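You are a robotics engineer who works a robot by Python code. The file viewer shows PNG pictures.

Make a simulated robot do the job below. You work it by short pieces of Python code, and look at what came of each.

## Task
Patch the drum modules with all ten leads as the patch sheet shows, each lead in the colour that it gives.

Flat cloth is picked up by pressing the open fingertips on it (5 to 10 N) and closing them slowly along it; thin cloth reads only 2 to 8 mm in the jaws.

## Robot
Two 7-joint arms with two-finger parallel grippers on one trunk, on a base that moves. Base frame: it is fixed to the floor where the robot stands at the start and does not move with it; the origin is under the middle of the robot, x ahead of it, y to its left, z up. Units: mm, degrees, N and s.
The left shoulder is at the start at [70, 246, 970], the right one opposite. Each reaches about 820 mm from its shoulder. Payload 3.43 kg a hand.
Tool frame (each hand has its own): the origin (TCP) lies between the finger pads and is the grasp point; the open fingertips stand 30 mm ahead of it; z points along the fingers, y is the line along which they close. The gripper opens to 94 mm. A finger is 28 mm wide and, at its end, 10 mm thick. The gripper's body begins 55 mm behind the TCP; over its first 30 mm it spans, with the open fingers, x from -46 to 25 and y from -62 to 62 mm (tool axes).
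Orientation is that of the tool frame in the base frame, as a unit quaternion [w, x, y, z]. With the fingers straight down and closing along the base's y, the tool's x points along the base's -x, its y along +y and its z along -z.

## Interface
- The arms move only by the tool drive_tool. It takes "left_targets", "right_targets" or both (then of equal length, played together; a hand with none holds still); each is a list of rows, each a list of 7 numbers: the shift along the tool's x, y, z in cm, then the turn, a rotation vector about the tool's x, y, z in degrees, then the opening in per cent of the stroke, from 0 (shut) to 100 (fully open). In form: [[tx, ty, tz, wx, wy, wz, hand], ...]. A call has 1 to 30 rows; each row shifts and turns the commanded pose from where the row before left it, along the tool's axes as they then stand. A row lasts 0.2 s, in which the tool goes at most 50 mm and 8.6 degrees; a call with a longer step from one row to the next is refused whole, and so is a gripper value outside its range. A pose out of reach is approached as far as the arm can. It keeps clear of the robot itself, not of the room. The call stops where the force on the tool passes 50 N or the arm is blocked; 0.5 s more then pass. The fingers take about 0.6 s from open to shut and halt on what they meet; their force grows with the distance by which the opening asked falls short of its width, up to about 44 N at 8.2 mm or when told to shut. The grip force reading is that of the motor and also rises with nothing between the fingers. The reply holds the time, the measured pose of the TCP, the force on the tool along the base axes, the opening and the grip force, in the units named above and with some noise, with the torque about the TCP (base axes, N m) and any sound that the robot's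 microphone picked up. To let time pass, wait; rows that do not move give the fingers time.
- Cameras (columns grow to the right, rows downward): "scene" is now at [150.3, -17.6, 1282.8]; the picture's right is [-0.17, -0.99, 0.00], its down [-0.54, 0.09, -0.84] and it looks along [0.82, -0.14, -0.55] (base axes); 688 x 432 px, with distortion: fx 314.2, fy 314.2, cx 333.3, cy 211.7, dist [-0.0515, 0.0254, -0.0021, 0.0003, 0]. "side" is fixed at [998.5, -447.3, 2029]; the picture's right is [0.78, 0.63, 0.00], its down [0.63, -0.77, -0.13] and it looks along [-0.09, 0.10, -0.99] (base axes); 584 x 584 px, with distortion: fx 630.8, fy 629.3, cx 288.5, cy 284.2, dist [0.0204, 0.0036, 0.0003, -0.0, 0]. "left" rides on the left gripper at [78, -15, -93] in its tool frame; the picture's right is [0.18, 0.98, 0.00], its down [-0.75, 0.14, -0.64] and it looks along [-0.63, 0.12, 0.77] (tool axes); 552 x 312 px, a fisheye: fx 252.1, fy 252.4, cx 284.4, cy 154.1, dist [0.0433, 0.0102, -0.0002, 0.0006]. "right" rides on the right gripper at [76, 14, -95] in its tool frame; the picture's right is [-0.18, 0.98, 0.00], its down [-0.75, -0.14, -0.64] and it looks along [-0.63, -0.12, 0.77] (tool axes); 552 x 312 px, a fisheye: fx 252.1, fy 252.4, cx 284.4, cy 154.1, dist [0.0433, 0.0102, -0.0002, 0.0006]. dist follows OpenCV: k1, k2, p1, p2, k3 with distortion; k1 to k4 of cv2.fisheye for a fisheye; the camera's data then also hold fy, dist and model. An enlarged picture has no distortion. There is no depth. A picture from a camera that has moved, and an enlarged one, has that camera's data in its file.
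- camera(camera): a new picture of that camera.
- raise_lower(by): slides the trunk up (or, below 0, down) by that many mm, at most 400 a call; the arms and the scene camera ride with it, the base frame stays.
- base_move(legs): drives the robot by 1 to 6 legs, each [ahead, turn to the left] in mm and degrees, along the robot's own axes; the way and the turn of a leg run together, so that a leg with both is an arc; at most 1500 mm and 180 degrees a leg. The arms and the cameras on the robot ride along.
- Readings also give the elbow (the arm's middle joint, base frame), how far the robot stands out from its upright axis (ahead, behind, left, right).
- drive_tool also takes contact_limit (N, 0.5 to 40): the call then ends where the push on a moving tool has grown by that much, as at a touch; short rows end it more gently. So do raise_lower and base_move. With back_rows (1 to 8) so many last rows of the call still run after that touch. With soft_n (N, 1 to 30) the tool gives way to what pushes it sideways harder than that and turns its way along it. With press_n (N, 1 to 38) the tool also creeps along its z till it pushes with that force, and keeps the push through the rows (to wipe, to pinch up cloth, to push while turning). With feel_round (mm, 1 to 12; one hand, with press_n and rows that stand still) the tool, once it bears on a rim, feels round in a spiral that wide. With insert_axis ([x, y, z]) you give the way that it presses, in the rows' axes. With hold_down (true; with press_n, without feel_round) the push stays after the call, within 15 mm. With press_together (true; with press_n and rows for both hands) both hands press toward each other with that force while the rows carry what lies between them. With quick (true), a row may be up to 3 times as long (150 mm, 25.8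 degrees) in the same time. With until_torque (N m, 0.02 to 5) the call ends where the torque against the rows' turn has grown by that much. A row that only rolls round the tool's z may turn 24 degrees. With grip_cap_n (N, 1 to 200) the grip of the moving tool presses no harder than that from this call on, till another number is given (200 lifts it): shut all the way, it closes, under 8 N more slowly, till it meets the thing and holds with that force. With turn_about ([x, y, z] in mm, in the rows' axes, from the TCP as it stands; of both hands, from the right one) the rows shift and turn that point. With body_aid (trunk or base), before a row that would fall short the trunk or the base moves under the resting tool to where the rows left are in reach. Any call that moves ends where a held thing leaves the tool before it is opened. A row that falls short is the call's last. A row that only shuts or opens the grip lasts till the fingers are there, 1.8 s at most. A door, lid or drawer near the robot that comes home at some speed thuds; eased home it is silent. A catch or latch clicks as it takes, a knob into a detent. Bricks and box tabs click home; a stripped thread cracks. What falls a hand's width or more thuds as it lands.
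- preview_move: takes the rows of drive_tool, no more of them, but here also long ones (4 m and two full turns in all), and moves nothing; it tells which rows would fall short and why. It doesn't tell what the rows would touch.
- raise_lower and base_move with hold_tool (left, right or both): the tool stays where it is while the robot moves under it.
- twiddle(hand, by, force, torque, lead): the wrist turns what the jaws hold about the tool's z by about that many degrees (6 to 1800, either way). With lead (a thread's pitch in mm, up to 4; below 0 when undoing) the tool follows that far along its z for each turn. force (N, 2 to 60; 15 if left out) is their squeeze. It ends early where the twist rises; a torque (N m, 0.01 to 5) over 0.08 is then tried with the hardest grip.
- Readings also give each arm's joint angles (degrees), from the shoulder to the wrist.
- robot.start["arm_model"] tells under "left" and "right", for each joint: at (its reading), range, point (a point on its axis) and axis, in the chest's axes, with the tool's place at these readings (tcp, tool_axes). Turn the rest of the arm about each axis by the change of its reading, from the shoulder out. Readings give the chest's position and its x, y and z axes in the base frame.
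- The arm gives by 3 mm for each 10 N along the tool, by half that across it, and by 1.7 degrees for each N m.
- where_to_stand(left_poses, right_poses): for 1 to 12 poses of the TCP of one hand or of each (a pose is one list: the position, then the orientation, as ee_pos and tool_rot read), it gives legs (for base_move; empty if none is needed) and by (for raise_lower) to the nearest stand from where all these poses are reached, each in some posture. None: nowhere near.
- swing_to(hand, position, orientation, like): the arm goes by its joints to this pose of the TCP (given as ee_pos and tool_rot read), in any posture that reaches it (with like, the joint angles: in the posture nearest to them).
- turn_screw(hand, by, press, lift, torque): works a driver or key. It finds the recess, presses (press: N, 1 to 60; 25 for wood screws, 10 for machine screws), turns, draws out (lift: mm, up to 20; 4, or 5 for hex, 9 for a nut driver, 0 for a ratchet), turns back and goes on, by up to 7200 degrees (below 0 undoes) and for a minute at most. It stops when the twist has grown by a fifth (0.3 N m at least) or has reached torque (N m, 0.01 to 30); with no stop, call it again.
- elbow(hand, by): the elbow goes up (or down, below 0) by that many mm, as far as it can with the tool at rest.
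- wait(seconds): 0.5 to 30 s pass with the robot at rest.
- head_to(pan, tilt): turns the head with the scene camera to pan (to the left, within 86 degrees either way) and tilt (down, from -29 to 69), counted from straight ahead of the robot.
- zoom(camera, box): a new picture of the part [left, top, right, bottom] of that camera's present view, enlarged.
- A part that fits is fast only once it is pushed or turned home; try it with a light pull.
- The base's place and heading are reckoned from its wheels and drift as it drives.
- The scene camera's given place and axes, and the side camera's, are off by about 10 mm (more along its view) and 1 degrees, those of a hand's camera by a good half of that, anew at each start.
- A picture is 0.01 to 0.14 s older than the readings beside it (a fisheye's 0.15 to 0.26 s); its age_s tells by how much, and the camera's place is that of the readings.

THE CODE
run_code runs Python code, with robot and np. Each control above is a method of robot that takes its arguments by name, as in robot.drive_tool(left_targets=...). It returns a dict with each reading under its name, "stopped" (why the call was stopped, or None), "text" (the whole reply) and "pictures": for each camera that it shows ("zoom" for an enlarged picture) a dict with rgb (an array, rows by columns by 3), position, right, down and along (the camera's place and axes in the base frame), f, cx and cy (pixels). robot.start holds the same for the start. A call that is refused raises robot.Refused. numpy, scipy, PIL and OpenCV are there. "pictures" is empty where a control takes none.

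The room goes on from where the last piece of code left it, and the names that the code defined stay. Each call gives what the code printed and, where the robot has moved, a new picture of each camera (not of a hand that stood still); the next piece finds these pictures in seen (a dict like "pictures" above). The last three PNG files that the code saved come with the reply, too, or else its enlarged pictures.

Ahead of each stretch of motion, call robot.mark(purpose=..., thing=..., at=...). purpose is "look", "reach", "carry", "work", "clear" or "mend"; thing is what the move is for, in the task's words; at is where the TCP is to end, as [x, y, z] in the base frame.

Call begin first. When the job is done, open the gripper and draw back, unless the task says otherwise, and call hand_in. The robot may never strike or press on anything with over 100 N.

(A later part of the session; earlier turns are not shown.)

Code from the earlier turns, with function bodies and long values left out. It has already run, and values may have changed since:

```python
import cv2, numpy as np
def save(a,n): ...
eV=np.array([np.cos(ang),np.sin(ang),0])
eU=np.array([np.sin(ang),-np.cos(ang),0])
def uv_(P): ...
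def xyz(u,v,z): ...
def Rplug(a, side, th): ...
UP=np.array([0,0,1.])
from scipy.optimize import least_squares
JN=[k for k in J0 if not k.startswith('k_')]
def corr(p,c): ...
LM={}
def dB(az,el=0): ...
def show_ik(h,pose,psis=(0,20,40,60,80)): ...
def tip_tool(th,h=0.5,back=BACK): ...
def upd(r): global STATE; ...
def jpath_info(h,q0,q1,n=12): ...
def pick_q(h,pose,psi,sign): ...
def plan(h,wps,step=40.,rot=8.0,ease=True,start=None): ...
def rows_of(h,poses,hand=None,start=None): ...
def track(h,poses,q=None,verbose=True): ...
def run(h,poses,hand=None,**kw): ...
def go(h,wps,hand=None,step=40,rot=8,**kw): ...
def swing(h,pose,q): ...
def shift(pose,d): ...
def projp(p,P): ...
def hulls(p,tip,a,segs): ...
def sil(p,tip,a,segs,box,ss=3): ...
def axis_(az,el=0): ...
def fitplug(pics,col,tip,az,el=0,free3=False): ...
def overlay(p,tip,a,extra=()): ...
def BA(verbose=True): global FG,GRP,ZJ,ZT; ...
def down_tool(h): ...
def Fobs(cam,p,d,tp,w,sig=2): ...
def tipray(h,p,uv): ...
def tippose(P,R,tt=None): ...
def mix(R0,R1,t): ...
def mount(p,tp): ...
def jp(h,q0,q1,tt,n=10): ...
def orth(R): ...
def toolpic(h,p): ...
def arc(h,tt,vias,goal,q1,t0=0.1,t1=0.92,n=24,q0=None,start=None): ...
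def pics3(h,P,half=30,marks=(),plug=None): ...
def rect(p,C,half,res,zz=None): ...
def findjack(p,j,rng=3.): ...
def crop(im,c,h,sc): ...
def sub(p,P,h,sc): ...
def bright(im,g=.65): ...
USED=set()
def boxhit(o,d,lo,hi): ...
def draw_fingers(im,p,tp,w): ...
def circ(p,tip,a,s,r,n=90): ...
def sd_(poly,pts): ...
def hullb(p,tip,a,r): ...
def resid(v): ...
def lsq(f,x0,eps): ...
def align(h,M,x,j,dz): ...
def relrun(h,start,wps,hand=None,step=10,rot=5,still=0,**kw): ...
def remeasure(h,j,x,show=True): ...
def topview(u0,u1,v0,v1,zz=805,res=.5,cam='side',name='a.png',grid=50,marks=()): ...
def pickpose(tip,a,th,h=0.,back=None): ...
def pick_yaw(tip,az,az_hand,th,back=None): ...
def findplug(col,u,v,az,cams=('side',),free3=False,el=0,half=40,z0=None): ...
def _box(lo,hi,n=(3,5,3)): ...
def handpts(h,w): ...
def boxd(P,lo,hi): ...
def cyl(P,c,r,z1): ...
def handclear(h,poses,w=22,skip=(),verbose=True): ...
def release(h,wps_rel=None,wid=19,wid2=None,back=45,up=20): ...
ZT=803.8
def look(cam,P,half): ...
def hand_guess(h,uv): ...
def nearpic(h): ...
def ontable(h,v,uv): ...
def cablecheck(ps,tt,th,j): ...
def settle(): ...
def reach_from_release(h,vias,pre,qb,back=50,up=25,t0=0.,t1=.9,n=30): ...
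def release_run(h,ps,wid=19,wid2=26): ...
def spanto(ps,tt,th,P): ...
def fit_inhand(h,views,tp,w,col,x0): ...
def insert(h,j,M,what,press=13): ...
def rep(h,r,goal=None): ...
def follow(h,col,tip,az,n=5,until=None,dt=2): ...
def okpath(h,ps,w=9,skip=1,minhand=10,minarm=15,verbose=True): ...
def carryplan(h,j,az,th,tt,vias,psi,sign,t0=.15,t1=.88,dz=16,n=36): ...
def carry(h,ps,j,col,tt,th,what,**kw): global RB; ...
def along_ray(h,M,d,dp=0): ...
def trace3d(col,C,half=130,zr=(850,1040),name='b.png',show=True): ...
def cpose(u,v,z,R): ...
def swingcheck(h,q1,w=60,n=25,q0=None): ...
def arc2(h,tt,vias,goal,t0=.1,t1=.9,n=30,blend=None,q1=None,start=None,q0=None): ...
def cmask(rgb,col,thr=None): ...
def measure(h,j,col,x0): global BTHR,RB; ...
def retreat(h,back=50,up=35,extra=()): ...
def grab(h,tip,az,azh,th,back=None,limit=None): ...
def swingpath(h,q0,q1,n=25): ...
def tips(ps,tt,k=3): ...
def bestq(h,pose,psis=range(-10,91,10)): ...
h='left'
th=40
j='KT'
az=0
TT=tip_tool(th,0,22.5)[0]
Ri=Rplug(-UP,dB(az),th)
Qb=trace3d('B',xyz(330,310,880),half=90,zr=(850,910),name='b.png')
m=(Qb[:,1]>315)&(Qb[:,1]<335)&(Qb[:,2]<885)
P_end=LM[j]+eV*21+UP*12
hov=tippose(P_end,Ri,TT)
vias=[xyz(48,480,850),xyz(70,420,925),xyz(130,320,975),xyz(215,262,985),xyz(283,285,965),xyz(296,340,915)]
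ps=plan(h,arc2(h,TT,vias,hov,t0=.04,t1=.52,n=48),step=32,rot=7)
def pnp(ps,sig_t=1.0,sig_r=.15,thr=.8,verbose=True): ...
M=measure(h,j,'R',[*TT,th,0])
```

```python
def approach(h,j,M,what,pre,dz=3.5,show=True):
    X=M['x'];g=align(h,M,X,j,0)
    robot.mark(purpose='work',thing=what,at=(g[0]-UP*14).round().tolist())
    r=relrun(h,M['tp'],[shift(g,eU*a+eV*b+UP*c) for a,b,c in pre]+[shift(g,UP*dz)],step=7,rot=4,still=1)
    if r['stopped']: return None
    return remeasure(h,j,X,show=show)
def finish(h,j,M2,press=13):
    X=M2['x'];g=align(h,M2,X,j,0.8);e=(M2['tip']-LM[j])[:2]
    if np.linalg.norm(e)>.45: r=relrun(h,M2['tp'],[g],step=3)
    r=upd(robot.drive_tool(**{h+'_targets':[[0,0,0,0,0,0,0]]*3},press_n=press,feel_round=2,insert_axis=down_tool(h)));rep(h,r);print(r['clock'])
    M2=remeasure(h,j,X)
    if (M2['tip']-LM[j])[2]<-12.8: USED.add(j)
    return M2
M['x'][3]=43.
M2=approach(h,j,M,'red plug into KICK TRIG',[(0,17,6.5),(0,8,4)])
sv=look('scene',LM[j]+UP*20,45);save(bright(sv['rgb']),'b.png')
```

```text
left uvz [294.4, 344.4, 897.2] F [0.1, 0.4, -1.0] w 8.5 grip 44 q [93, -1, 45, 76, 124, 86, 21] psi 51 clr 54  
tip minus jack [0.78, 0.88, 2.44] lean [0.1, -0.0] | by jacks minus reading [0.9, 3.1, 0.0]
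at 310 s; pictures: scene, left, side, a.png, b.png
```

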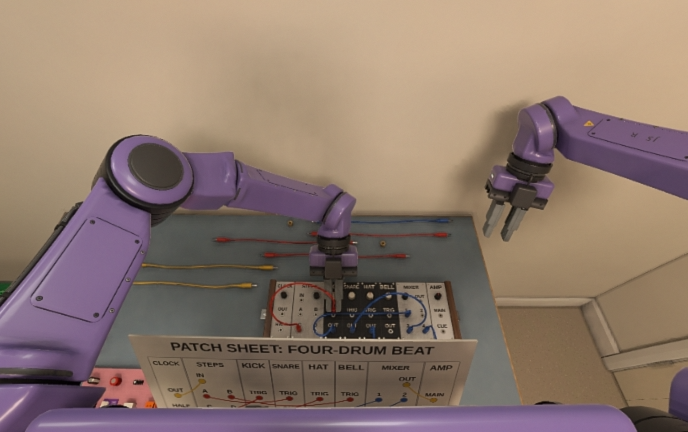

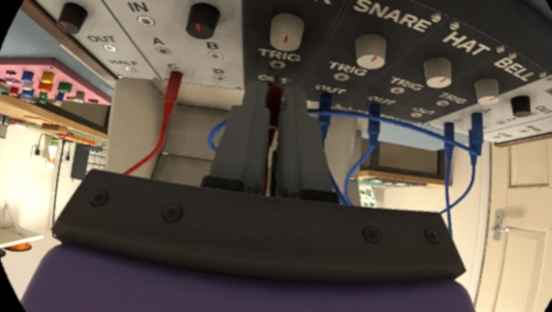

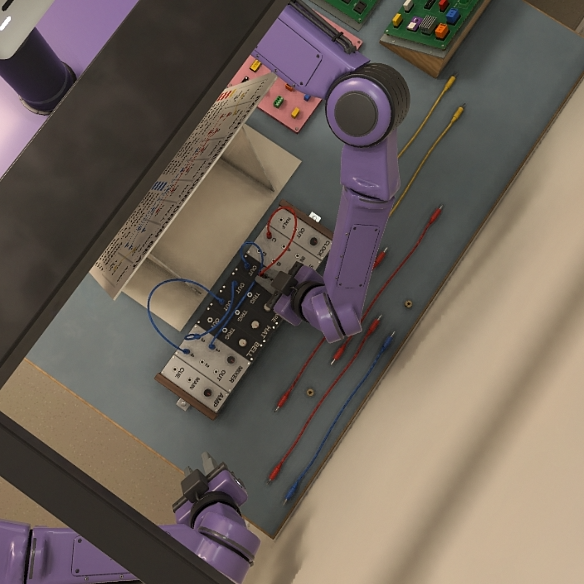

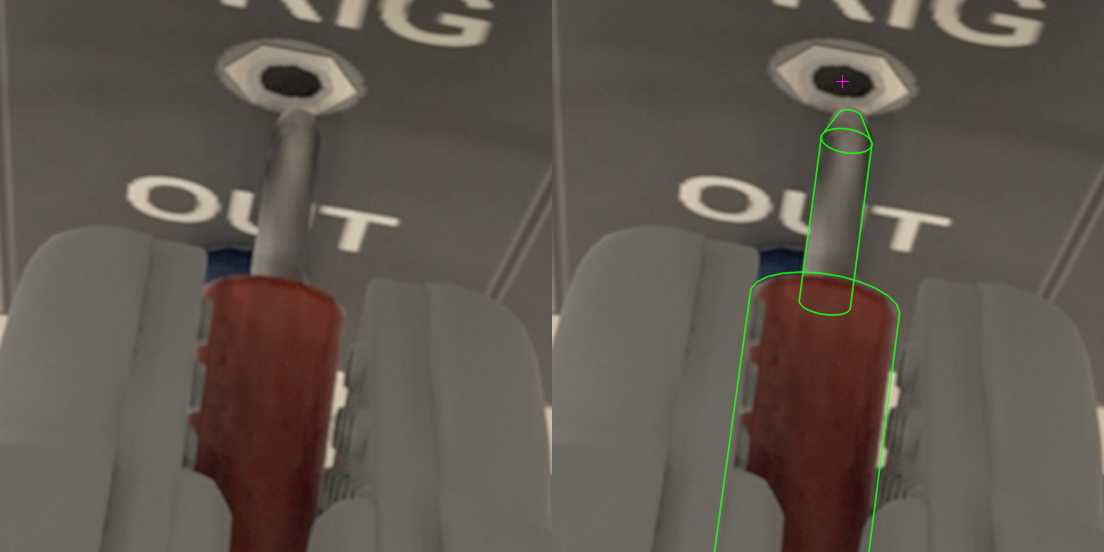

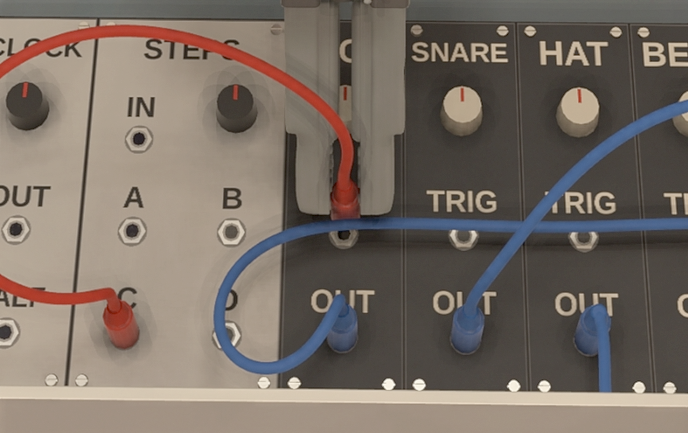

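```python
M2=finish(h,j,M2);print(USED)
```

```text
left uvz [294.5, 343.7, 895.7] F [0.3, 0.5, -0.5] w 8.5 grip 44 q [93, 0, 45, 77, 124, 85, 21] psi 51 clr 53  
left uvz [294.2, 345.9, 878.8] F [-0.7, 0.7, 1.8] w 8.5 grip 44 q [89, -2, 44, 72, 124, 87, 19] psi 52 clr 45 ['the left tool went since the first touch: [1.0, -0.1, -6.5]', 'heard: snap', 'stopped in row 3 (left hand): it sank and bears again, or is held from two sides; the commanded pose is now th'] STOPPED
315.8
tip minus jack [0.95, -2.44, -14.84] lean [-0.5, -1.7] | by jacks minus reading [1.6, -0.3, 0.3]
{'M3', 'M4', 'SO', 'KO', 'M1', 'HO', 'C', 'KT'}
at 316 s; pictures: scene, left, side, a.png
```

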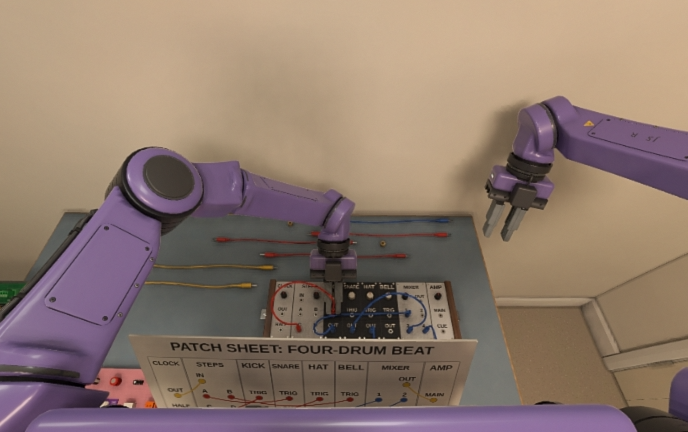

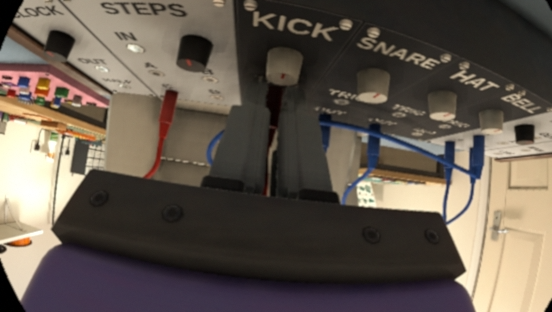

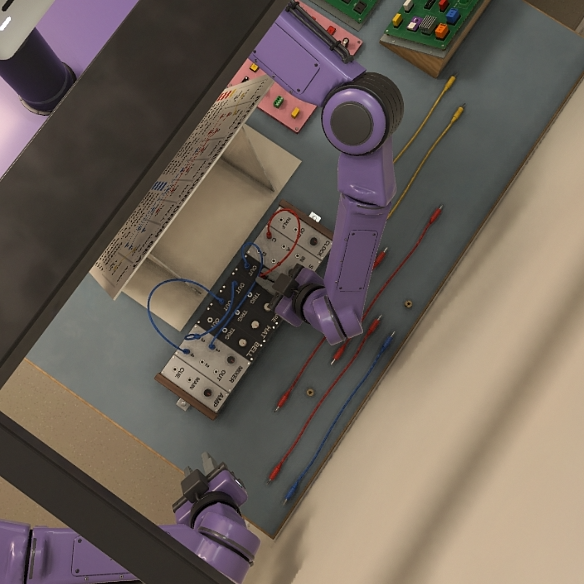

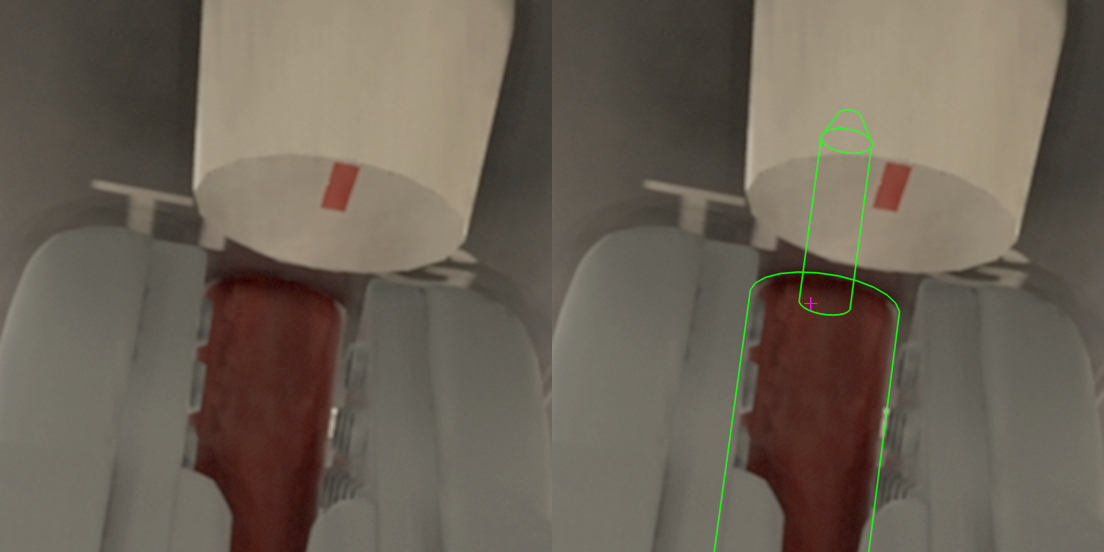

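```python
h='left'
psr=retreat(h,back=55,up=45);qr=track(h,psr,verbose=False);handclear(h,psr,18,skip=('KT',))
pkL=pickpose(xyz(354,526,ZT),dB(85),40,0,21);show_ik(h,pkL,(60,65,70,75))
waitL=shift(pkL,-eU*215-eV*85+UP*120);qw=pick_q(h,waitL,68,1);print(uv_(waitL[0]),qw.round());swingcheck(h,qw,24,q0=qr)
tipA,azA,_=findplug('R',218,550,-90,cams=('side',))
for azh,th_ in((-90,40),(-78,36),(-78,40),(-70,40)):
    pk=pick_yaw(tipA,azA,azh,th_,20);print(azh,th_);show_ik('right',pk,(70,80,90));handclear('right',[pk],22)
```

```text
rows 4 worst clearance 47 max joint step 4
hand clearance (mm, part, thing, row): [(8, 'fing', 'knob', 0), (13, 'fing', 'case', 0)]
  psi 60 [78, 16, 51, 67, 10, -29, 77] clear 26
  psi 65 [75, 18, 56, 67, 0, -29, 84] clear 23
  psi 70 [72, 20, 60, 67, -9, -30, 90] clear 21
  psi 70 [72, 20, 60, 67, 156, 30, -106] clear 21
  psi 75 [70, 21, 65, 67, -18, -31, 95] clear 18
  psi 75 [70, 21, 65, 67, 146, 31, -100] clear 18
[ 90.20408571 436.73091067 950.50825049] [  97.   67.   49.  107.  137.   43. -106.]
swing: arm clr 55 hand [] tcp [[294, 385, 963], [255, 403, 953], [219, 415, 945], [185, 424, 941], [153, 430, 940], [122, 434, 943], [90, 437, 951]]
plug R tip [217.8, 550.1, 803.8] az -90.0 el 0.0 misfit 0.023
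-90 40
  psi 70 [71, 13, 62, 54, -6, -40, 91] clear 34
  psi 70 [71, 13, 62, 54, 154, 40, -110] clear 34
  psi 80 [66, 15, 72, 54, -20, -42, 98] clear 34
  psi 80 [66, 15, 72, 54, 139, 42, -104] clear 34
  psi 90 [61, 16, 82, 54, -32, -45, 104] clear 34
  psi 90 [61, 16, 82, 54, 124, 45, -99] clear 34
hand clearance (mm, part, thing, row): [(12, 'body', 'wall', 0), (16, 'wrist', 'wall', 0)]
-78 36
  psi 70 [71, 18, 60, 64, 5, -23, 78] clear 49
  psi 80 [65, 21, 70, 64, -16, -24, 93] clear 49
  psi 80 [65, 21, 70, 64, 151, 24, -100] clear 49
  psi 90 [59, 22, 81, 64, -35, -27, 105] clear 49
  psi 90 [59, 22, 81, 64, 132, 27, -89] clear 49
hand clearance (mm, part, thing, row): [(22, 'body', 'wall', 0), (24, 'body', 'table', 0)]
-78 40
  psi 70 [72, 17, 60, 65, -9, -21, 93] clear 48
  psi 70 [72, 17, 60, 65, 160, 21, -98] clear 48
  psi 80 [67, 20, 70, 65, -30, -24, 107] clear 48
  psi 80 [67, 20, 70, 65, 138, 24, -85] clear 48
  psi 90 [61, 21, 81, 65, -47, -28, 117] clear 48
  psi 90 [61, 21, 81, 65, 119, 28, -77] clear 48
hand clearance (mm, part, thing, row): [(21, 'body', 'wall', 0)]
-70 40
  psi 70 [73, 19, 59, 71, -13, -9, 96] clear 57
  psi 70 [73, 19, 59, 71, 163, 9, -89] clear 57
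  psi 80 [67, 22, 69, 71, -48, -13, 125] clear 57
  psi 80 [67, 22, 69, 71, 126, 13, -62] clear 57
  psi 90 [61, 23, 79, 71, -66, -18, 137] clear 57
  psi 90 [61, 23, 79, 71, 105, 18, -52] clear 57
hand clearance (mm, part, thing, row): [(29, 'body', 'wall', 0)]
at 316 s; pictures: a.png
```

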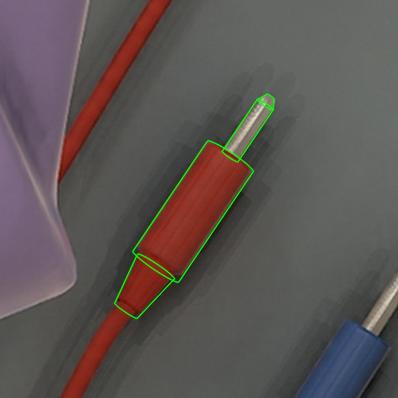

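```python
robot.mark(purpose='clear',thing='red plug in KICK TRIG',at=waitL[0].round().tolist())
r=release_run(h,psr)
if not r['stopped']: r=swing(h,waitL,qw)
h='right';th=37;azh=-80;BK=20
pk=pick_yaw(tipA,azA,azh,th,BK)
for dv,dz,psi in((15,50,80),(30,70,80),(45,80,78)):
    via=shift(pk,UP*dz-eV*dv+eU*10);q2=pick_q(h,via,psi,1);print(q2.round());swingcheck(h,q2,24);track(h,plan(h,[shift(pk,UP*22),pk],start=via,step=20),q=q2)
```

```text
left uvz [294.7, 385.4, 963.8] F [0.3, -0.5, 0.4] w 24.6 grip 0 q [99, 0, 47, 72, 123, 99, 15] psi 50 clr 66 err [0.6, 0.8, 0.9] 0.2deg  
left uvz [91.0, 437.0, 955.4] F [-0.4, -0.3, -0.5] w 24.6 grip 0 q [96, 69, 52, 108, 134, 44, -103] psi 70 clr 110 err [0.8, 0.3, 4.9] 0.2deg  
[ 72.  28.  71.  78. 136.  23. -82.]
swing: arm clr 43 hand [(-15, 'cam', 'wall', 10), (26, 'wrist', 'wall', 12), (29, 'body', 'wall', 18)] tcp [[618, 444, 1031], [571, 470, 999], [514, 491, 968], [453, 507, 941], [390, 519, 917], [330, 527, 897], [277, 533, 880]]
   ([273, 538, 873], 81, [70, 26, 72, 75, 135, 25, -83], 3, 55)
   ([268, 547, 858], 83, [67, 23, 74, 69, 136, 27, -87], 6, 47)
   ([267, 548, 839], 84, [64, 21, 75, 65, 137, 28, -91], 4, 46)
   ([267, 548, 830], 86, [62, 21, 77, 63, 136, 29, -93], 2, 46)
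   ([267, 548, 830], 86, [62, 21, 77, 63, 136, 29, -93], 2, 46)
rows 4 worst clearance 46 max joint step 6
[ 74.  31.  70.  85. 129.  21. -73.]
swing: arm clr 52 hand [(-8, 'cam', 'wall', 9)] tcp [[618, 444, 1031], [571, 468, 999], [516, 487, 969], [455, 501, 944], [392, 510, 924], [332, 515, 910], [277, 518, 900]]
   ([275, 524, 895], 81, [72, 30, 72, 83, 128, 22, -74], 2, 70)
   ([271, 535, 883], 83, [70, 28, 74, 78, 129, 24, -78], 5, 59)
   ([269, 543, 870], 84, [67, 25, 76, 73, 130, 26, -82], 5, 50)
   ([267, 548, 854], 86, [65, 23, 77, 68, 131, 28, -86], 4, 46)
   ([267, 548, 838], 87, [62, 22, 79, 65, 132, 29, -89], 4, 46)
   ([267, 548, 830], 89, [61, 21, 80, 63, 131, 30, -90], 2, 46)
   ([267, 548, 830], 89, [61, 21, 80, 63, 131, 30, -90], 2, 46)
rows 6 worst clearance 46 max joint step 5
[ 77.  33.  67.  90. 128.  18. -68.]
swing: arm clr 57 hand [(-3, 'cam', 'wall', 9)] tcp [[618, 444, 1031], [571, 466, 999], [516, 483, 970], [455, 494, 946], [392, 500, 928], [332, 503, 916], [277, 503, 910]]
   ([275, 511, 905], 79, [75, 32, 69, 87, 128, 19, -70], 3, 83)
   ([272, 526, 893], 82, [71, 29, 73, 81, 127, 23, -73], 6, 67)
   ([269, 539, 878], 84, [69, 26, 75, 75, 129, 26, -79], 6, 54)
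   ([267, 547, 860], 85, [66, 24, 77, 69, 131, 28, -84], 6, 47)
   ([267, 548, 840], 87, [63, 22, 78, 65, 132, 29, -89], 5, 46)
   ([267, 548, 830], 88, [61, 21, 80, 63, 132, 30, -91], 2, 46)
   ([267, 548, 830], 88, [61, 21, 80, 63, 132, 30, -91], 2, 46)
rows 6 worst clearance 46 max joint step 6
at 322 s; pictures: scene, left, side
```

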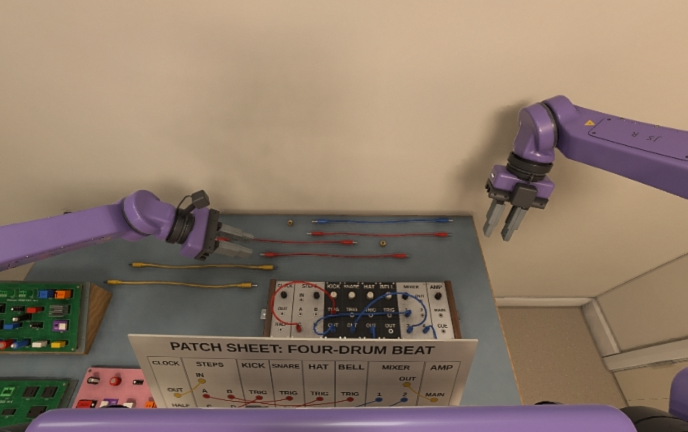

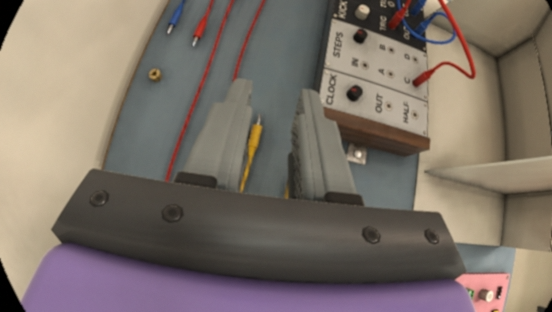

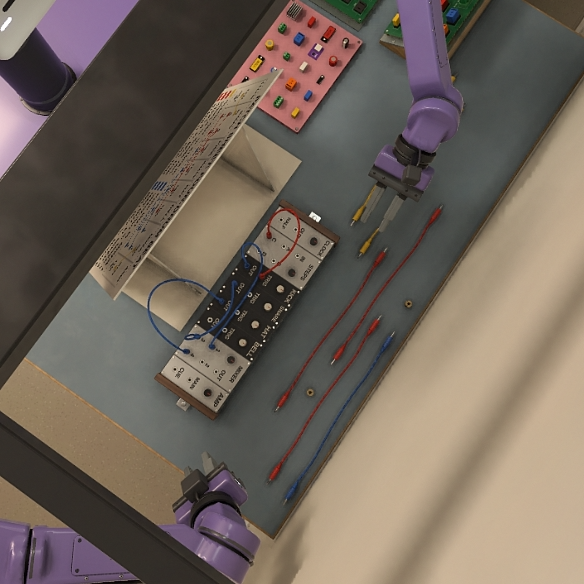

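```python
pre=shift(pk,UP*22);qb=pick_q(h,pre,82,1)
for bl in(None,.5,1):
  for t1 in(.6,.8):
    ps=plan(h,arc2(h,np.zeros(3),[xyz(500,440,990),xyz(380,470,940),xyz(290,530,890)],pre,t0=0,t1=t1,n=36,blend=bl,q1=qb),step=42,rot=8.4);print(bl,t1);okpath(h,ps,24)
track(h,ps)
```

```text
None 0.6
OK rows 19 arm clr 46 limit margin 25 (joint,row) (4, 8) step 15 end q [61, 24, 84, 68, 121, 31, -82] psi 92 hand [(20, 'body', 'wall', 17)]
None 0.8
OK rows 17 arm clr 46 limit margin 28 (joint,row) (4, 7) step 18 end q [58, 24, 89, 68, 114, 33, -79] psi 97 hand [(20, 'body', 'wall', 15)]
0.5 0.6
OK rows 19 arm clr 46 limit margin 30 (joint,row) (4, 9) step 11 end q [60, 24, 85, 68, 119, 32, -81] psi 94 hand [(20, 'body', 'wall', 17)]
0.5 0.8
OK rows 17 arm clr 46 limit margin 34 (joint,row) (4, 7) step 12 end q [57, 24, 90, 68, 112, 34, -79] psi 98 hand [(20, 'body', 'wall', 15)]
1 0.6
OK rows 20 arm clr 46 limit margin 36 (joint,row) (4, 11) step 11 end q [61, 24, 84, 68, 121, 31, -82] psi 92 hand [(20, 'body', 'wall', 18)]
1 0.8
OK rows 18 arm clr 46 limit margin 39 (joint,row) (4, 7) step 11 end q [56, 24, 92, 68, 110, 35, -78] psi 100 hand [(20, 'body', 'wall', 16)]
   ([601, 442, 1024], 70, [112, 59, 52, 98, 86, 104, 9], 3, 67)
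   ([536, 438, 1003], 74, [102, 59, 61, 103, 89, 92, -1], 4, 83)
   ([486, 442, 985], 79, [93, 58, 70, 105, 92, 80, -15], 5, 94)
   ([435, 452, 964], 83, [82, 56, 78, 104, 95, 67, -32], 6, 101)
   ([378, 471, 939], 88, [71, 51, 84, 101, 100, 49, -49], 6, 107)
   ([298, 524, 897], 95, [60, 35, 89, 85, 105, 32, -67], 8, 70)
   ([267, 548, 852], 100, [56, 24, 92, 68, 110, 35, -78], 6, 46)
rows 18 worst clearance 46 max joint step 11
at 322 s; pictures: none, as the robot has not moved
```

```python
ps=plan(h,arc2(h,np.zeros(3),[xyz(500,440,990),xyz(380,470,940),xyz(290,530,890)],pre,t0=0,t1=.6,n=36,blend=.5,q1=qb),step=42,rot=8.4)
if okpath(h,ps,24):
    robot.mark(purpose='reach',thing='red lead D - HAT TRIG, first plug',at=pk[0].round().tolist())
    r=run(h,ps,hand=24);settle()
    tipB,azB,_=findplug('R',*uv_(tipA)[:2],azA,cams=(h,));print(uv_(tipB).round(1),azB)
```

```text
OK rows 19 arm clr 46 limit margin 30 (joint,row) (4, 9) step 11 end q [60, 24, 85, 68, 119, 32, -81] psi 94 hand [(20, 'body', 'wall', 17)]
right uvz [267.8, 547.6, 853.3] F [0.7, 0.5, 0.6] w 22.4 grip 0 q [60, 24, 85, 68, 118, 32, -80] psi 94 clr 47 err [0.7, -0.1, 1.6] 0.1deg  
plug R tip [217.9, 549.2, 803.8] az -90.2 el 0.0 misfit 0.021
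[217.9 549.2 803.8] -90.16428364730999
at 328 s; pictures: scene, right, side, a.png
```

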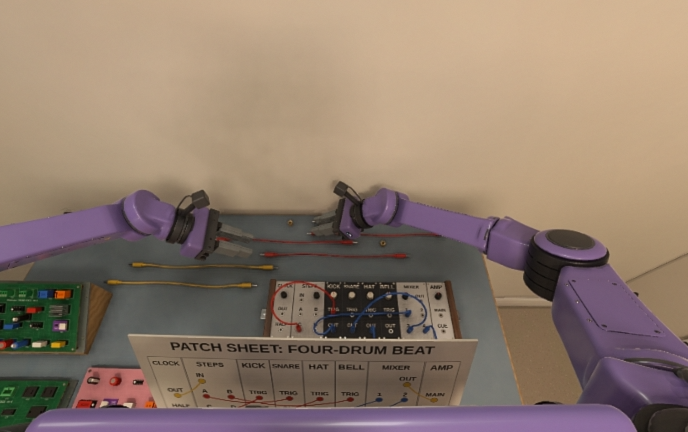

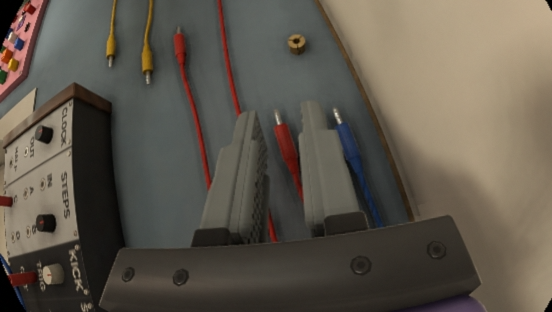

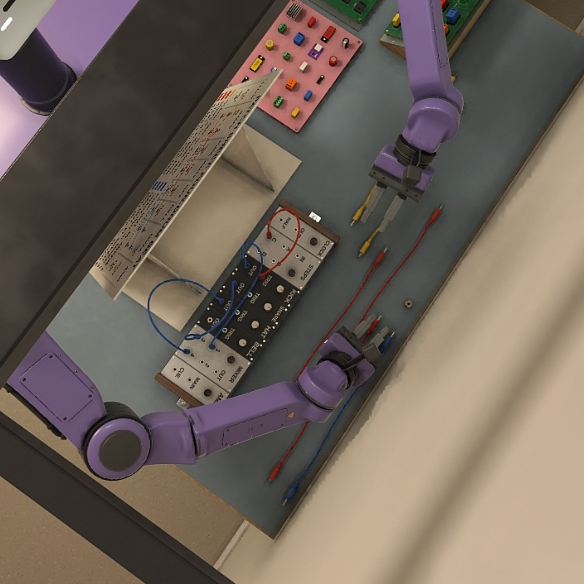

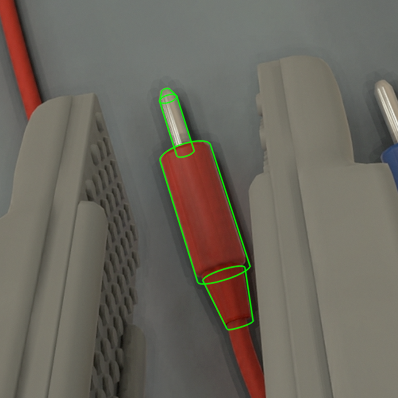

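```python
BK=21;TT=grab(h,tipB,azB,azh,th,back=BK);print(TT)
sv=look('scene',xyz(330,330,880),170);save(bright(cv2.resize(sv['rgb'],None,fx=1.5,fy=1.5,interpolation=cv2.INTER_CUBIC)),'b.png')
```

```text
hand clearance (mm, part, thing, row): [(21, 'body', 'wall', 0), (26, 'body', 'table', 0)]
right uvz [266.7, 547.5, 831.6] F [-0.7, 0.2, 0.3] w 22.4 grip 0 q [57, 22, 87, 64, 119, 32, -85] psi 96 clr 48  
right uvz [267.6, 547.6, 828.6] F [-0.3, -0.7, 2.8] w 8.6 grip 44 q [56, 22, 88, 63, 119, 33, -86] psi 96 clr 47  
corner [252.4 549.4 799.8] grip 44.3
[11.05670336  0.         54.94316774]
at 331 s; pictures: scene, right, side, a.png, b.png
```

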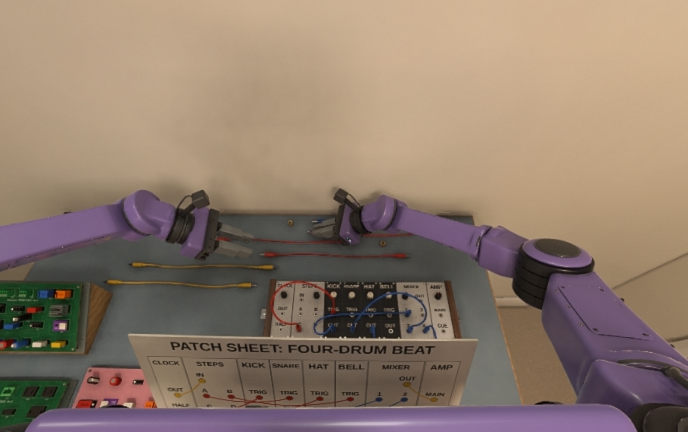

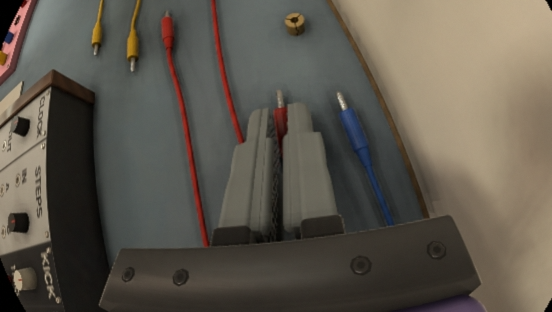

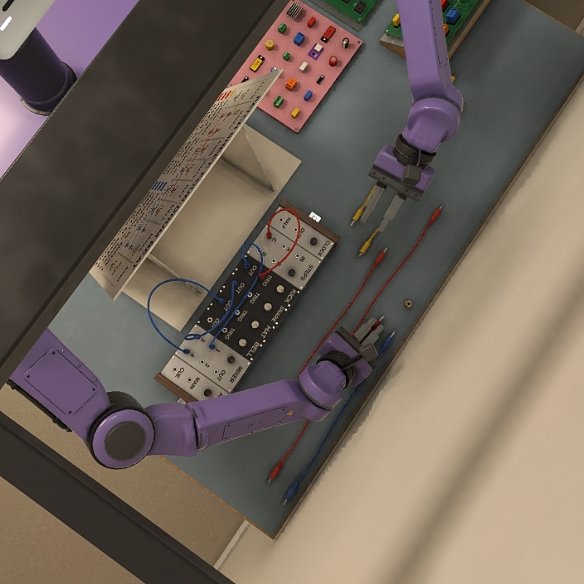

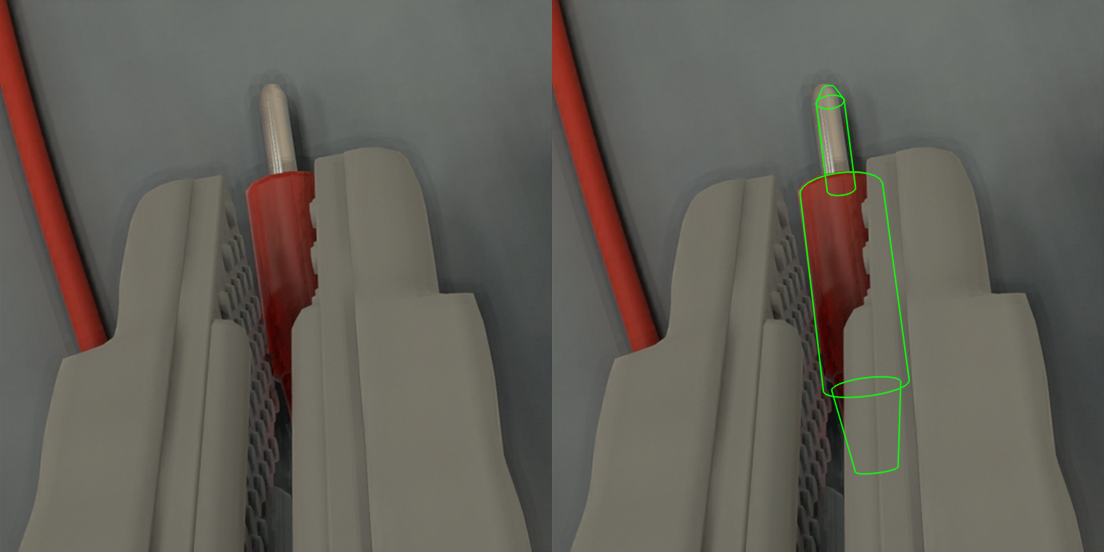

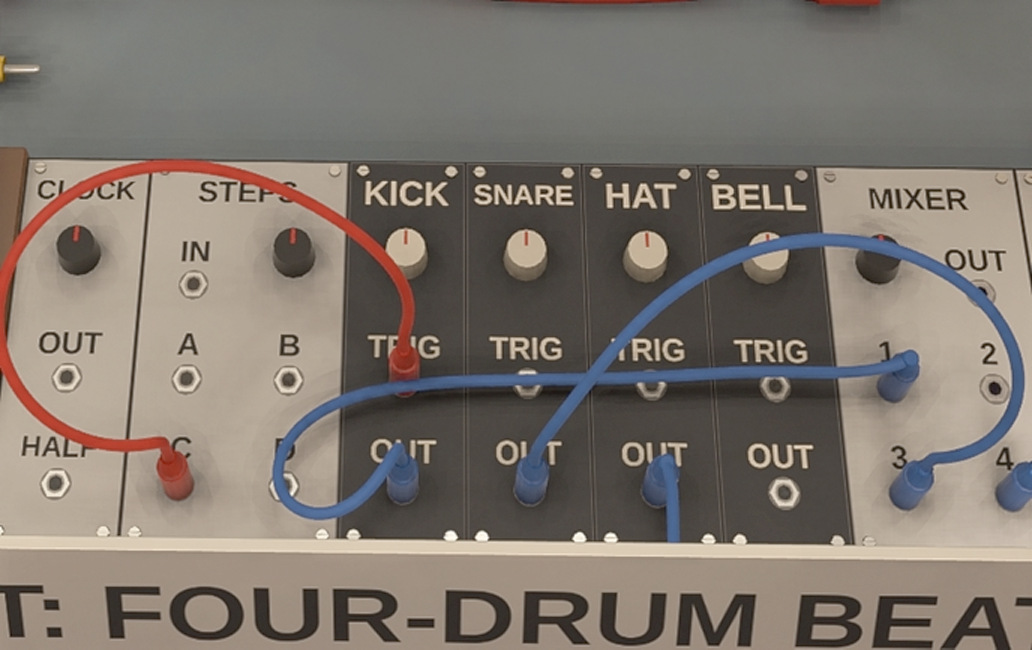

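```python
j='HT';az=12
Ri=Rplug(-UP,dB(az),th);hov=tippose(LM[j]+eV*9+UP*13,Ri,TT);qb=pick_q(h,hov,60,1);show_ik(h,hov,(40,60,70,80,90))
vias=[xyz(226,546,845),xyz(275,520,905),xyz(335,450,915),xyz(370,375,895)]
for bl,t0,t1 in((None,.1,.9),(.5,.15,.9),(1,.2,.92)):
    ps=plan(h,arc2(h,TT,vias,hov,t0=t0,t1=t1,n=40,blend=bl,q1=qb),step=36,rot=8);okpath(h,ps,skip=2);spanto(ps,TT,th,xyz(561,551,804));track(h,ps+[shift(hov,-UP*27)])
```

```text
psi 40 [107, 13, 33, 96, -8, -66, -116] clear 105
  psi 40 [107, 13, 33, 96, 136, 66, 28] clear 105
  psi 60 [96, 25, 49, 96, -25, -76, -100] clear 103
  psi 60 [96, 25, 49, 96, 112, 76, 38] clear 103
  psi 70 [89, 29, 59, 96, -32, -83, -92] clear 102
  psi 70 [89, 29, 59, 96, 100, 83, 40] clear 102
  psi 80 [80, 33, 69, 96, -37, -90, -86] clear 100
  psi 80 [80, 33, 69, 96, 89, 90, 41] clear 100
  psi 90 [71, 35, 80, 96, -42, -99, -80] clear 97
  psi 90 [71, 35, 80, 96, 78, 99, 40] clear 97
OK rows 18 arm clr 50 limit margin 42 (joint,row) (5, 16) step 20 end q [101, 20, 42, 96, 122, 71, 35] psi 51 hand [(16, 'fing', 'knob', 15), (21, 'cam', 'wall', 4), (29, 'fing', 'case', 15)]
cable span [294, 290, 286, 282, 280, 278, 276, 276, 277, 279, 282, 285, 287, 290, 293, 297, 302, 306, 306]
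   ([269, 544, 846], 95, [58, 24, 86, 68, 118, 32, -81], 5, 50)
   ([296, 520, 924], 74, [85, 31, 64, 90, 105, 29, -28], 15, 72)
   ([322, 498, 954], 63, [100, 28, 55, 96, 105, 40, -4], 6, 88)
   ([345, 466, 966], 59, [106, 26, 51, 97, 109, 55, 10], 5, 92)
   ([362, 433, 966], 54, [108, 22, 48, 95, 116, 68, 19], 4, 86)
   ([377, 389, 943], 51, [105, 20, 44, 93, 122, 76, 29], 4, 90)
   ([382, 353, 882], 51, [97, 18, 41, 93, 122, 69, 34], 4, 99)
   ([382, 353, 882], 51, [97, 18, 41, 93, 122, 69, 34], 4, 99)
rows 19 worst clearance 50 max joint step 20
OK rows 19 arm clr 50 limit margin 45 (joint,row) (2, 18) step 13 end q [99, 22, 44, 96, 119, 72, 36] psi 54 hand [(11, 'cam', 'wall', 5), (16, 'fing', 'knob', 16), (29, 'fing', 'case', 16)]
cable span [294, 288, 281, 275, 270, 267, 265, 265, 266, 268, 272, 275, 279, 283, 287, 291, 297, 302, 306, 306]
   ([269, 544, 846], 95, [58, 24, 86, 68, 118, 32, -81], 4, 50)
   ([307, 521, 927], 80, [79, 34, 72, 87, 115, 35, -49], 10, 67)
   ([335, 499, 950], 71, [92, 34, 62, 91, 116, 46, -28], 6, 70)
   ([355, 468, 961], 65, [99, 32, 56, 93, 116, 58, -10], 6, 72)
   ([368, 439, 964], 60, [103, 28, 52, 93, 116, 69, 6], 5, 72)
   ([378, 402, 950], 56, [103, 24, 48, 93, 118, 77, 23], 6, 82)
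   ([382, 353, 909], 54, [99, 22, 44, 96, 119, 72, 36], 3, 104)
   ([382, 353, 882], 54, [95, 20, 44, 93, 118, 71, 35], 4, 99)
rows 20 worst clearance 50 max joint step 13
NOT OK rows 20 arm clr 50 limit margin 46 (joint,row) (5, 0) step 10 end q [91, 28, 55, 96, 105, 80, 39] psi 66 hand [(4, 'cam', 'wall', 5), (16, 'fing', 'knob', 17), (29, 'fing', 'case', 17)]
cable span [294, 278, 262, 254, 254, 260, 269, 278, 290, 302, 306]
   ([269, 544, 846], 95, [58, 24, 86, 68, 118, 32, -81], 5, 50)
   ([314, 522, 926], 87, [70, 37, 81, 85, 116, 41, -64], 7, 63)
   ([346, 499, 944], 83, [77, 39, 77, 85, 116, 57, -49], 6, 52)
   ([367, 469, 955], 78, [84, 39, 72, 88, 112, 69, -29], 7, 53)
   ([377, 441, 958], 74, [89, 36, 66, 90, 109, 77, -8], 7, 60)
   ([382, 408, 951], 69, [93, 32, 60, 92, 107, 82, 15], 8, 76)
   ([381, 366, 922], 66, [93, 28, 56, 95, 105, 83, 38], 8, 103)
   ([382, 353, 882], 66, [88, 26, 54, 93, 104, 78, 39], 4, 97)
rows 21 worst clearance 50 max joint step 10
at 331 s; pictures: none, as the robot has not moved
```

```python
vias=[xyz(230,545,845),xyz(296,512,905),xyz(352,448,913),xyz(375,375,893)]
ps=plan(h,arc2(h,TT,vias,hov,t0=.1,t1=.9,n=40,blend=.2,q1=qb),step=33,rot=7.5);spanto(ps,TT,th,xyz(561,551,804))
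M=carry(h,ps,j,'R',TT,th,'red lead D - HAT TRIG, first plug',skip=2,minhand=14)
```

```text
cable span [293, 280, 267, 261, 259, 262, 269, 278, 288, 302, 306]
OK rows 20 arm clr 49 limit margin 45 (joint,row) (2, 19) step 16 end q [99, 22, 44, 96, 119, 72, 36] psi 54 hand [(14, 'cam', 'wall', 6), (16, 'fing', 'knob', 17), (29, 'fing', 'case', 17)]
right uvz [382.0, 351.8, 908.6] F [-0.5, 0.1, 0.1] w 8.0 grip 44 q [100, 21, 43, 97, 120, 71, 36] psi 53 clr 104 err [0.2, -1.5, -0.7] 0.3deg  
pnp ['ST', 'HT', 'HALF', 'A', 'B', 'BO', 'ST', 'HT', 'BT'] [-0.05, 0.38, -0.66, 0.01, -0.04, -0.04] rms 0.52
pnp ['M2', 'BO', 'BT'] [0.25, -0.16, 0.03, -0.0, -0.0, 0.0] rms 0.03
in hand: tip [12.2, -1.3, 55.7] pitch 42.7 yaw -1.7 score 29.9 free 3.7
tip minus jack (u,v,z) [-0.66, 9.87, 10.84] lean u,v deg [-0.5, 6.1] | tool by jacks minus reading [0.3, 1.4, -0.2]
at 338 s; pictures: scene, right, side, a.png
```

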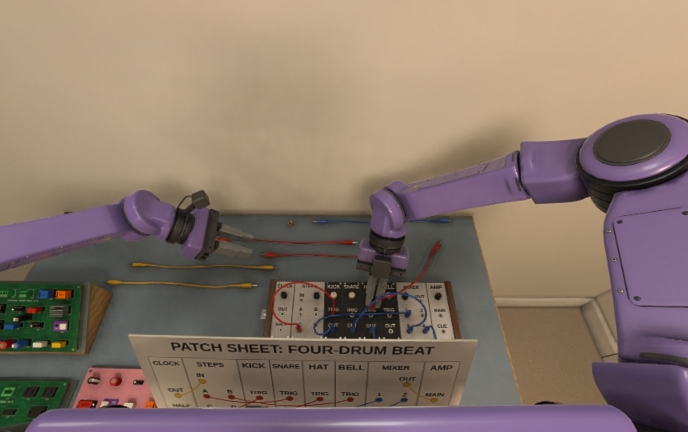

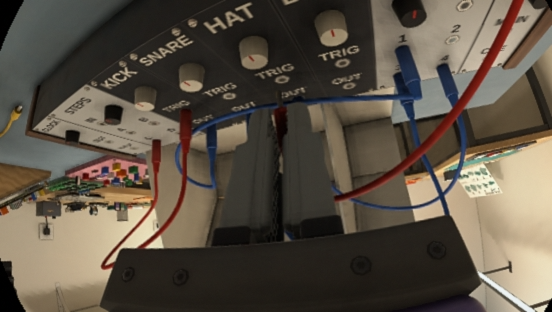

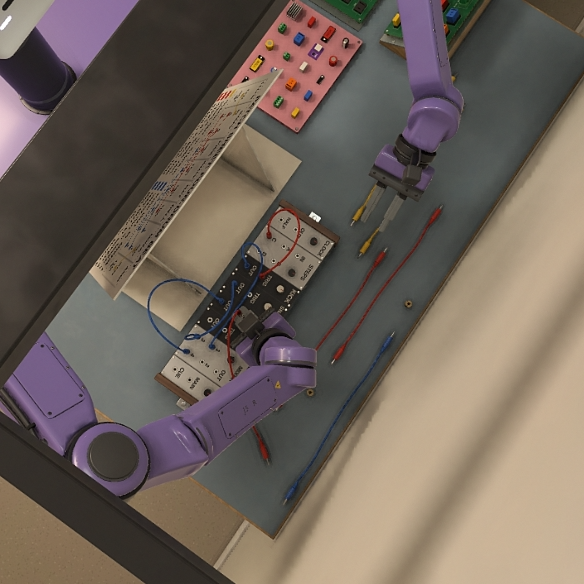

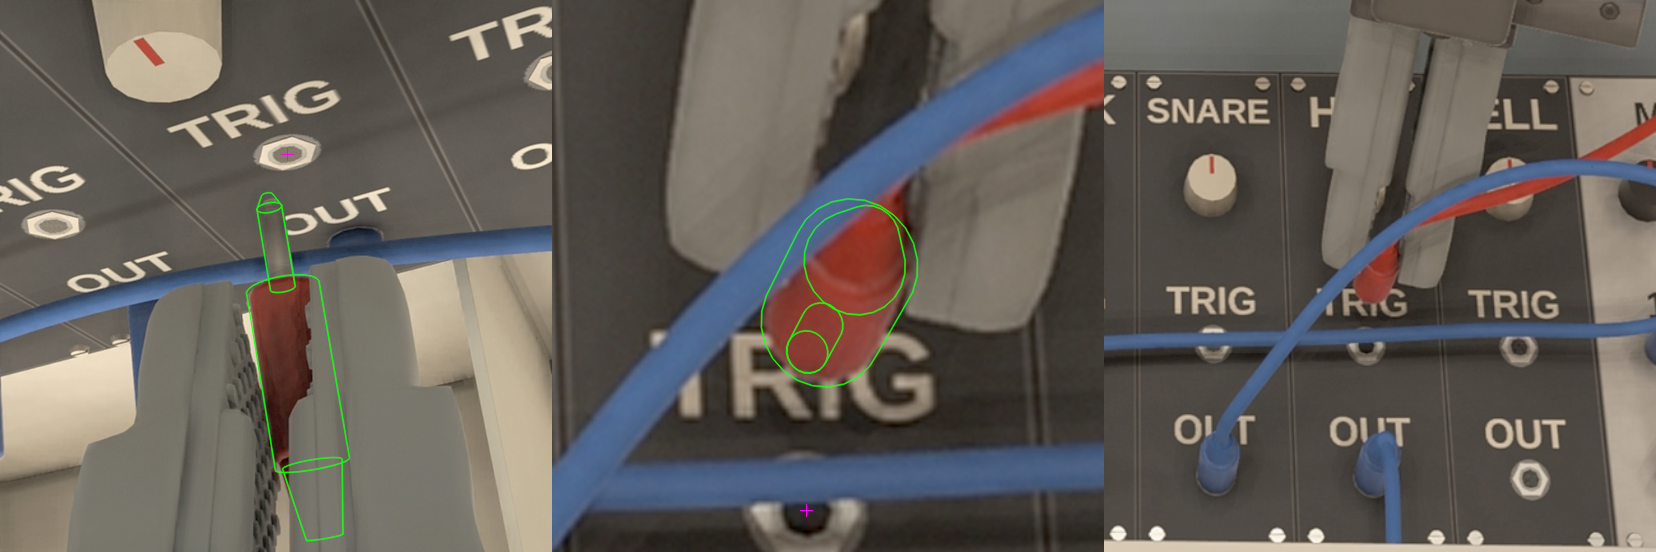

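```python
M2=approach(h,j,M,'red plug into HAT TRIG',[(0,6.5,5)])
sv=look('scene',LM[j]+UP*20,30);save(bright(sv['rgb']),'b.png')
```

```text
right uvz [381.7, 347.2, 898.0] F [0.5, 0.7, -0.5] w 8.1 grip 44 q [96, 20, 44, 91, 121, 77, 31] psi 54 clr 99  
tip minus jack [-0.7, -0.04, 3.09] lean [0.1, 0.2] | by jacks minus reading [0.1, 1.4, 0.2]
at 340 s; pictures: scene, right, side, a.png, b.png
```

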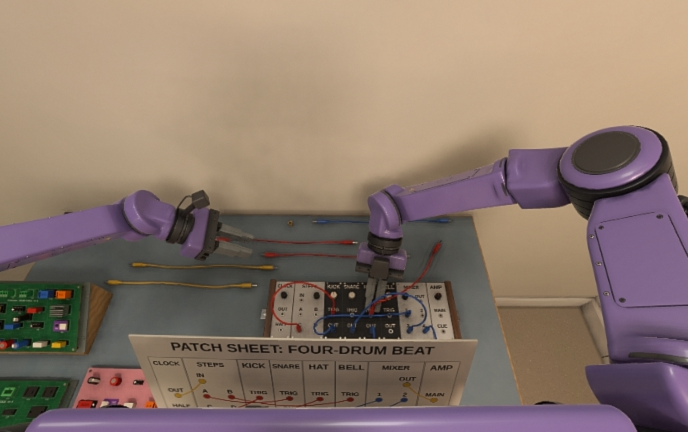

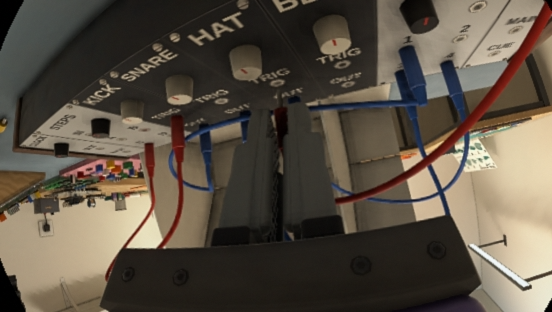

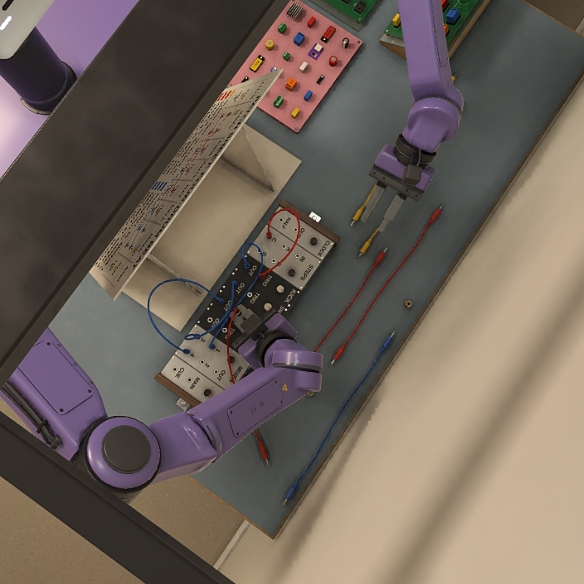

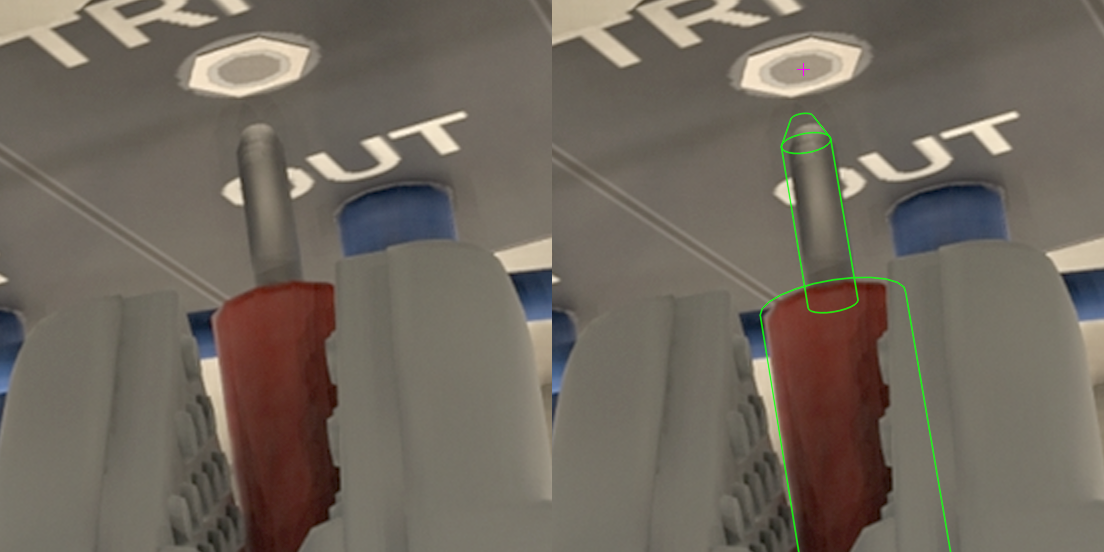

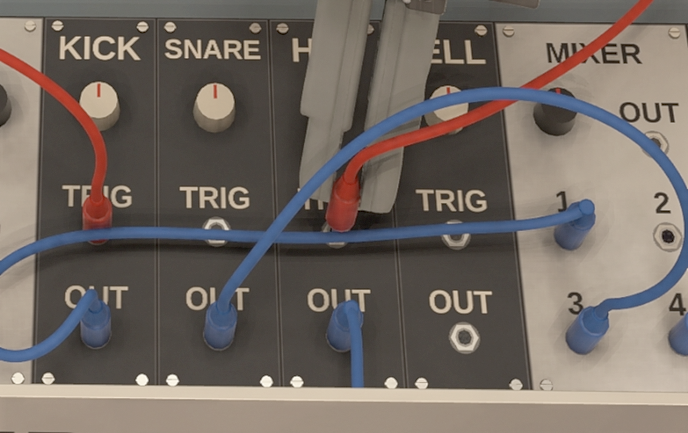

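```python
M=measure(h,j,'R',[11.5,-1,55,39,-1])
```

```text
pnp ['HT', 'A', 'B', 'BO', 'ST', 'HT', 'BT'] [0.49, 1.67, -0.44, -0.01, -0.05, -0.03] rms 0.98
pnp ['M2', 'BO'] [0.25, -0.17, 0.03, -0.0, -0.0, 0.0] rms 0.04
in hand: tip [10.8, -0.9, 56.5] pitch 36.7 yaw -1.4 score 44.5 free 5.3
tip minus jack (u,v,z) [-0.52, -1.64, 3.68] lean u,v deg [-0.9, -5.8] | tool by jacks minus reading [0.3, 1.4, 0.4]
at 342 s; pictures: a.png
```

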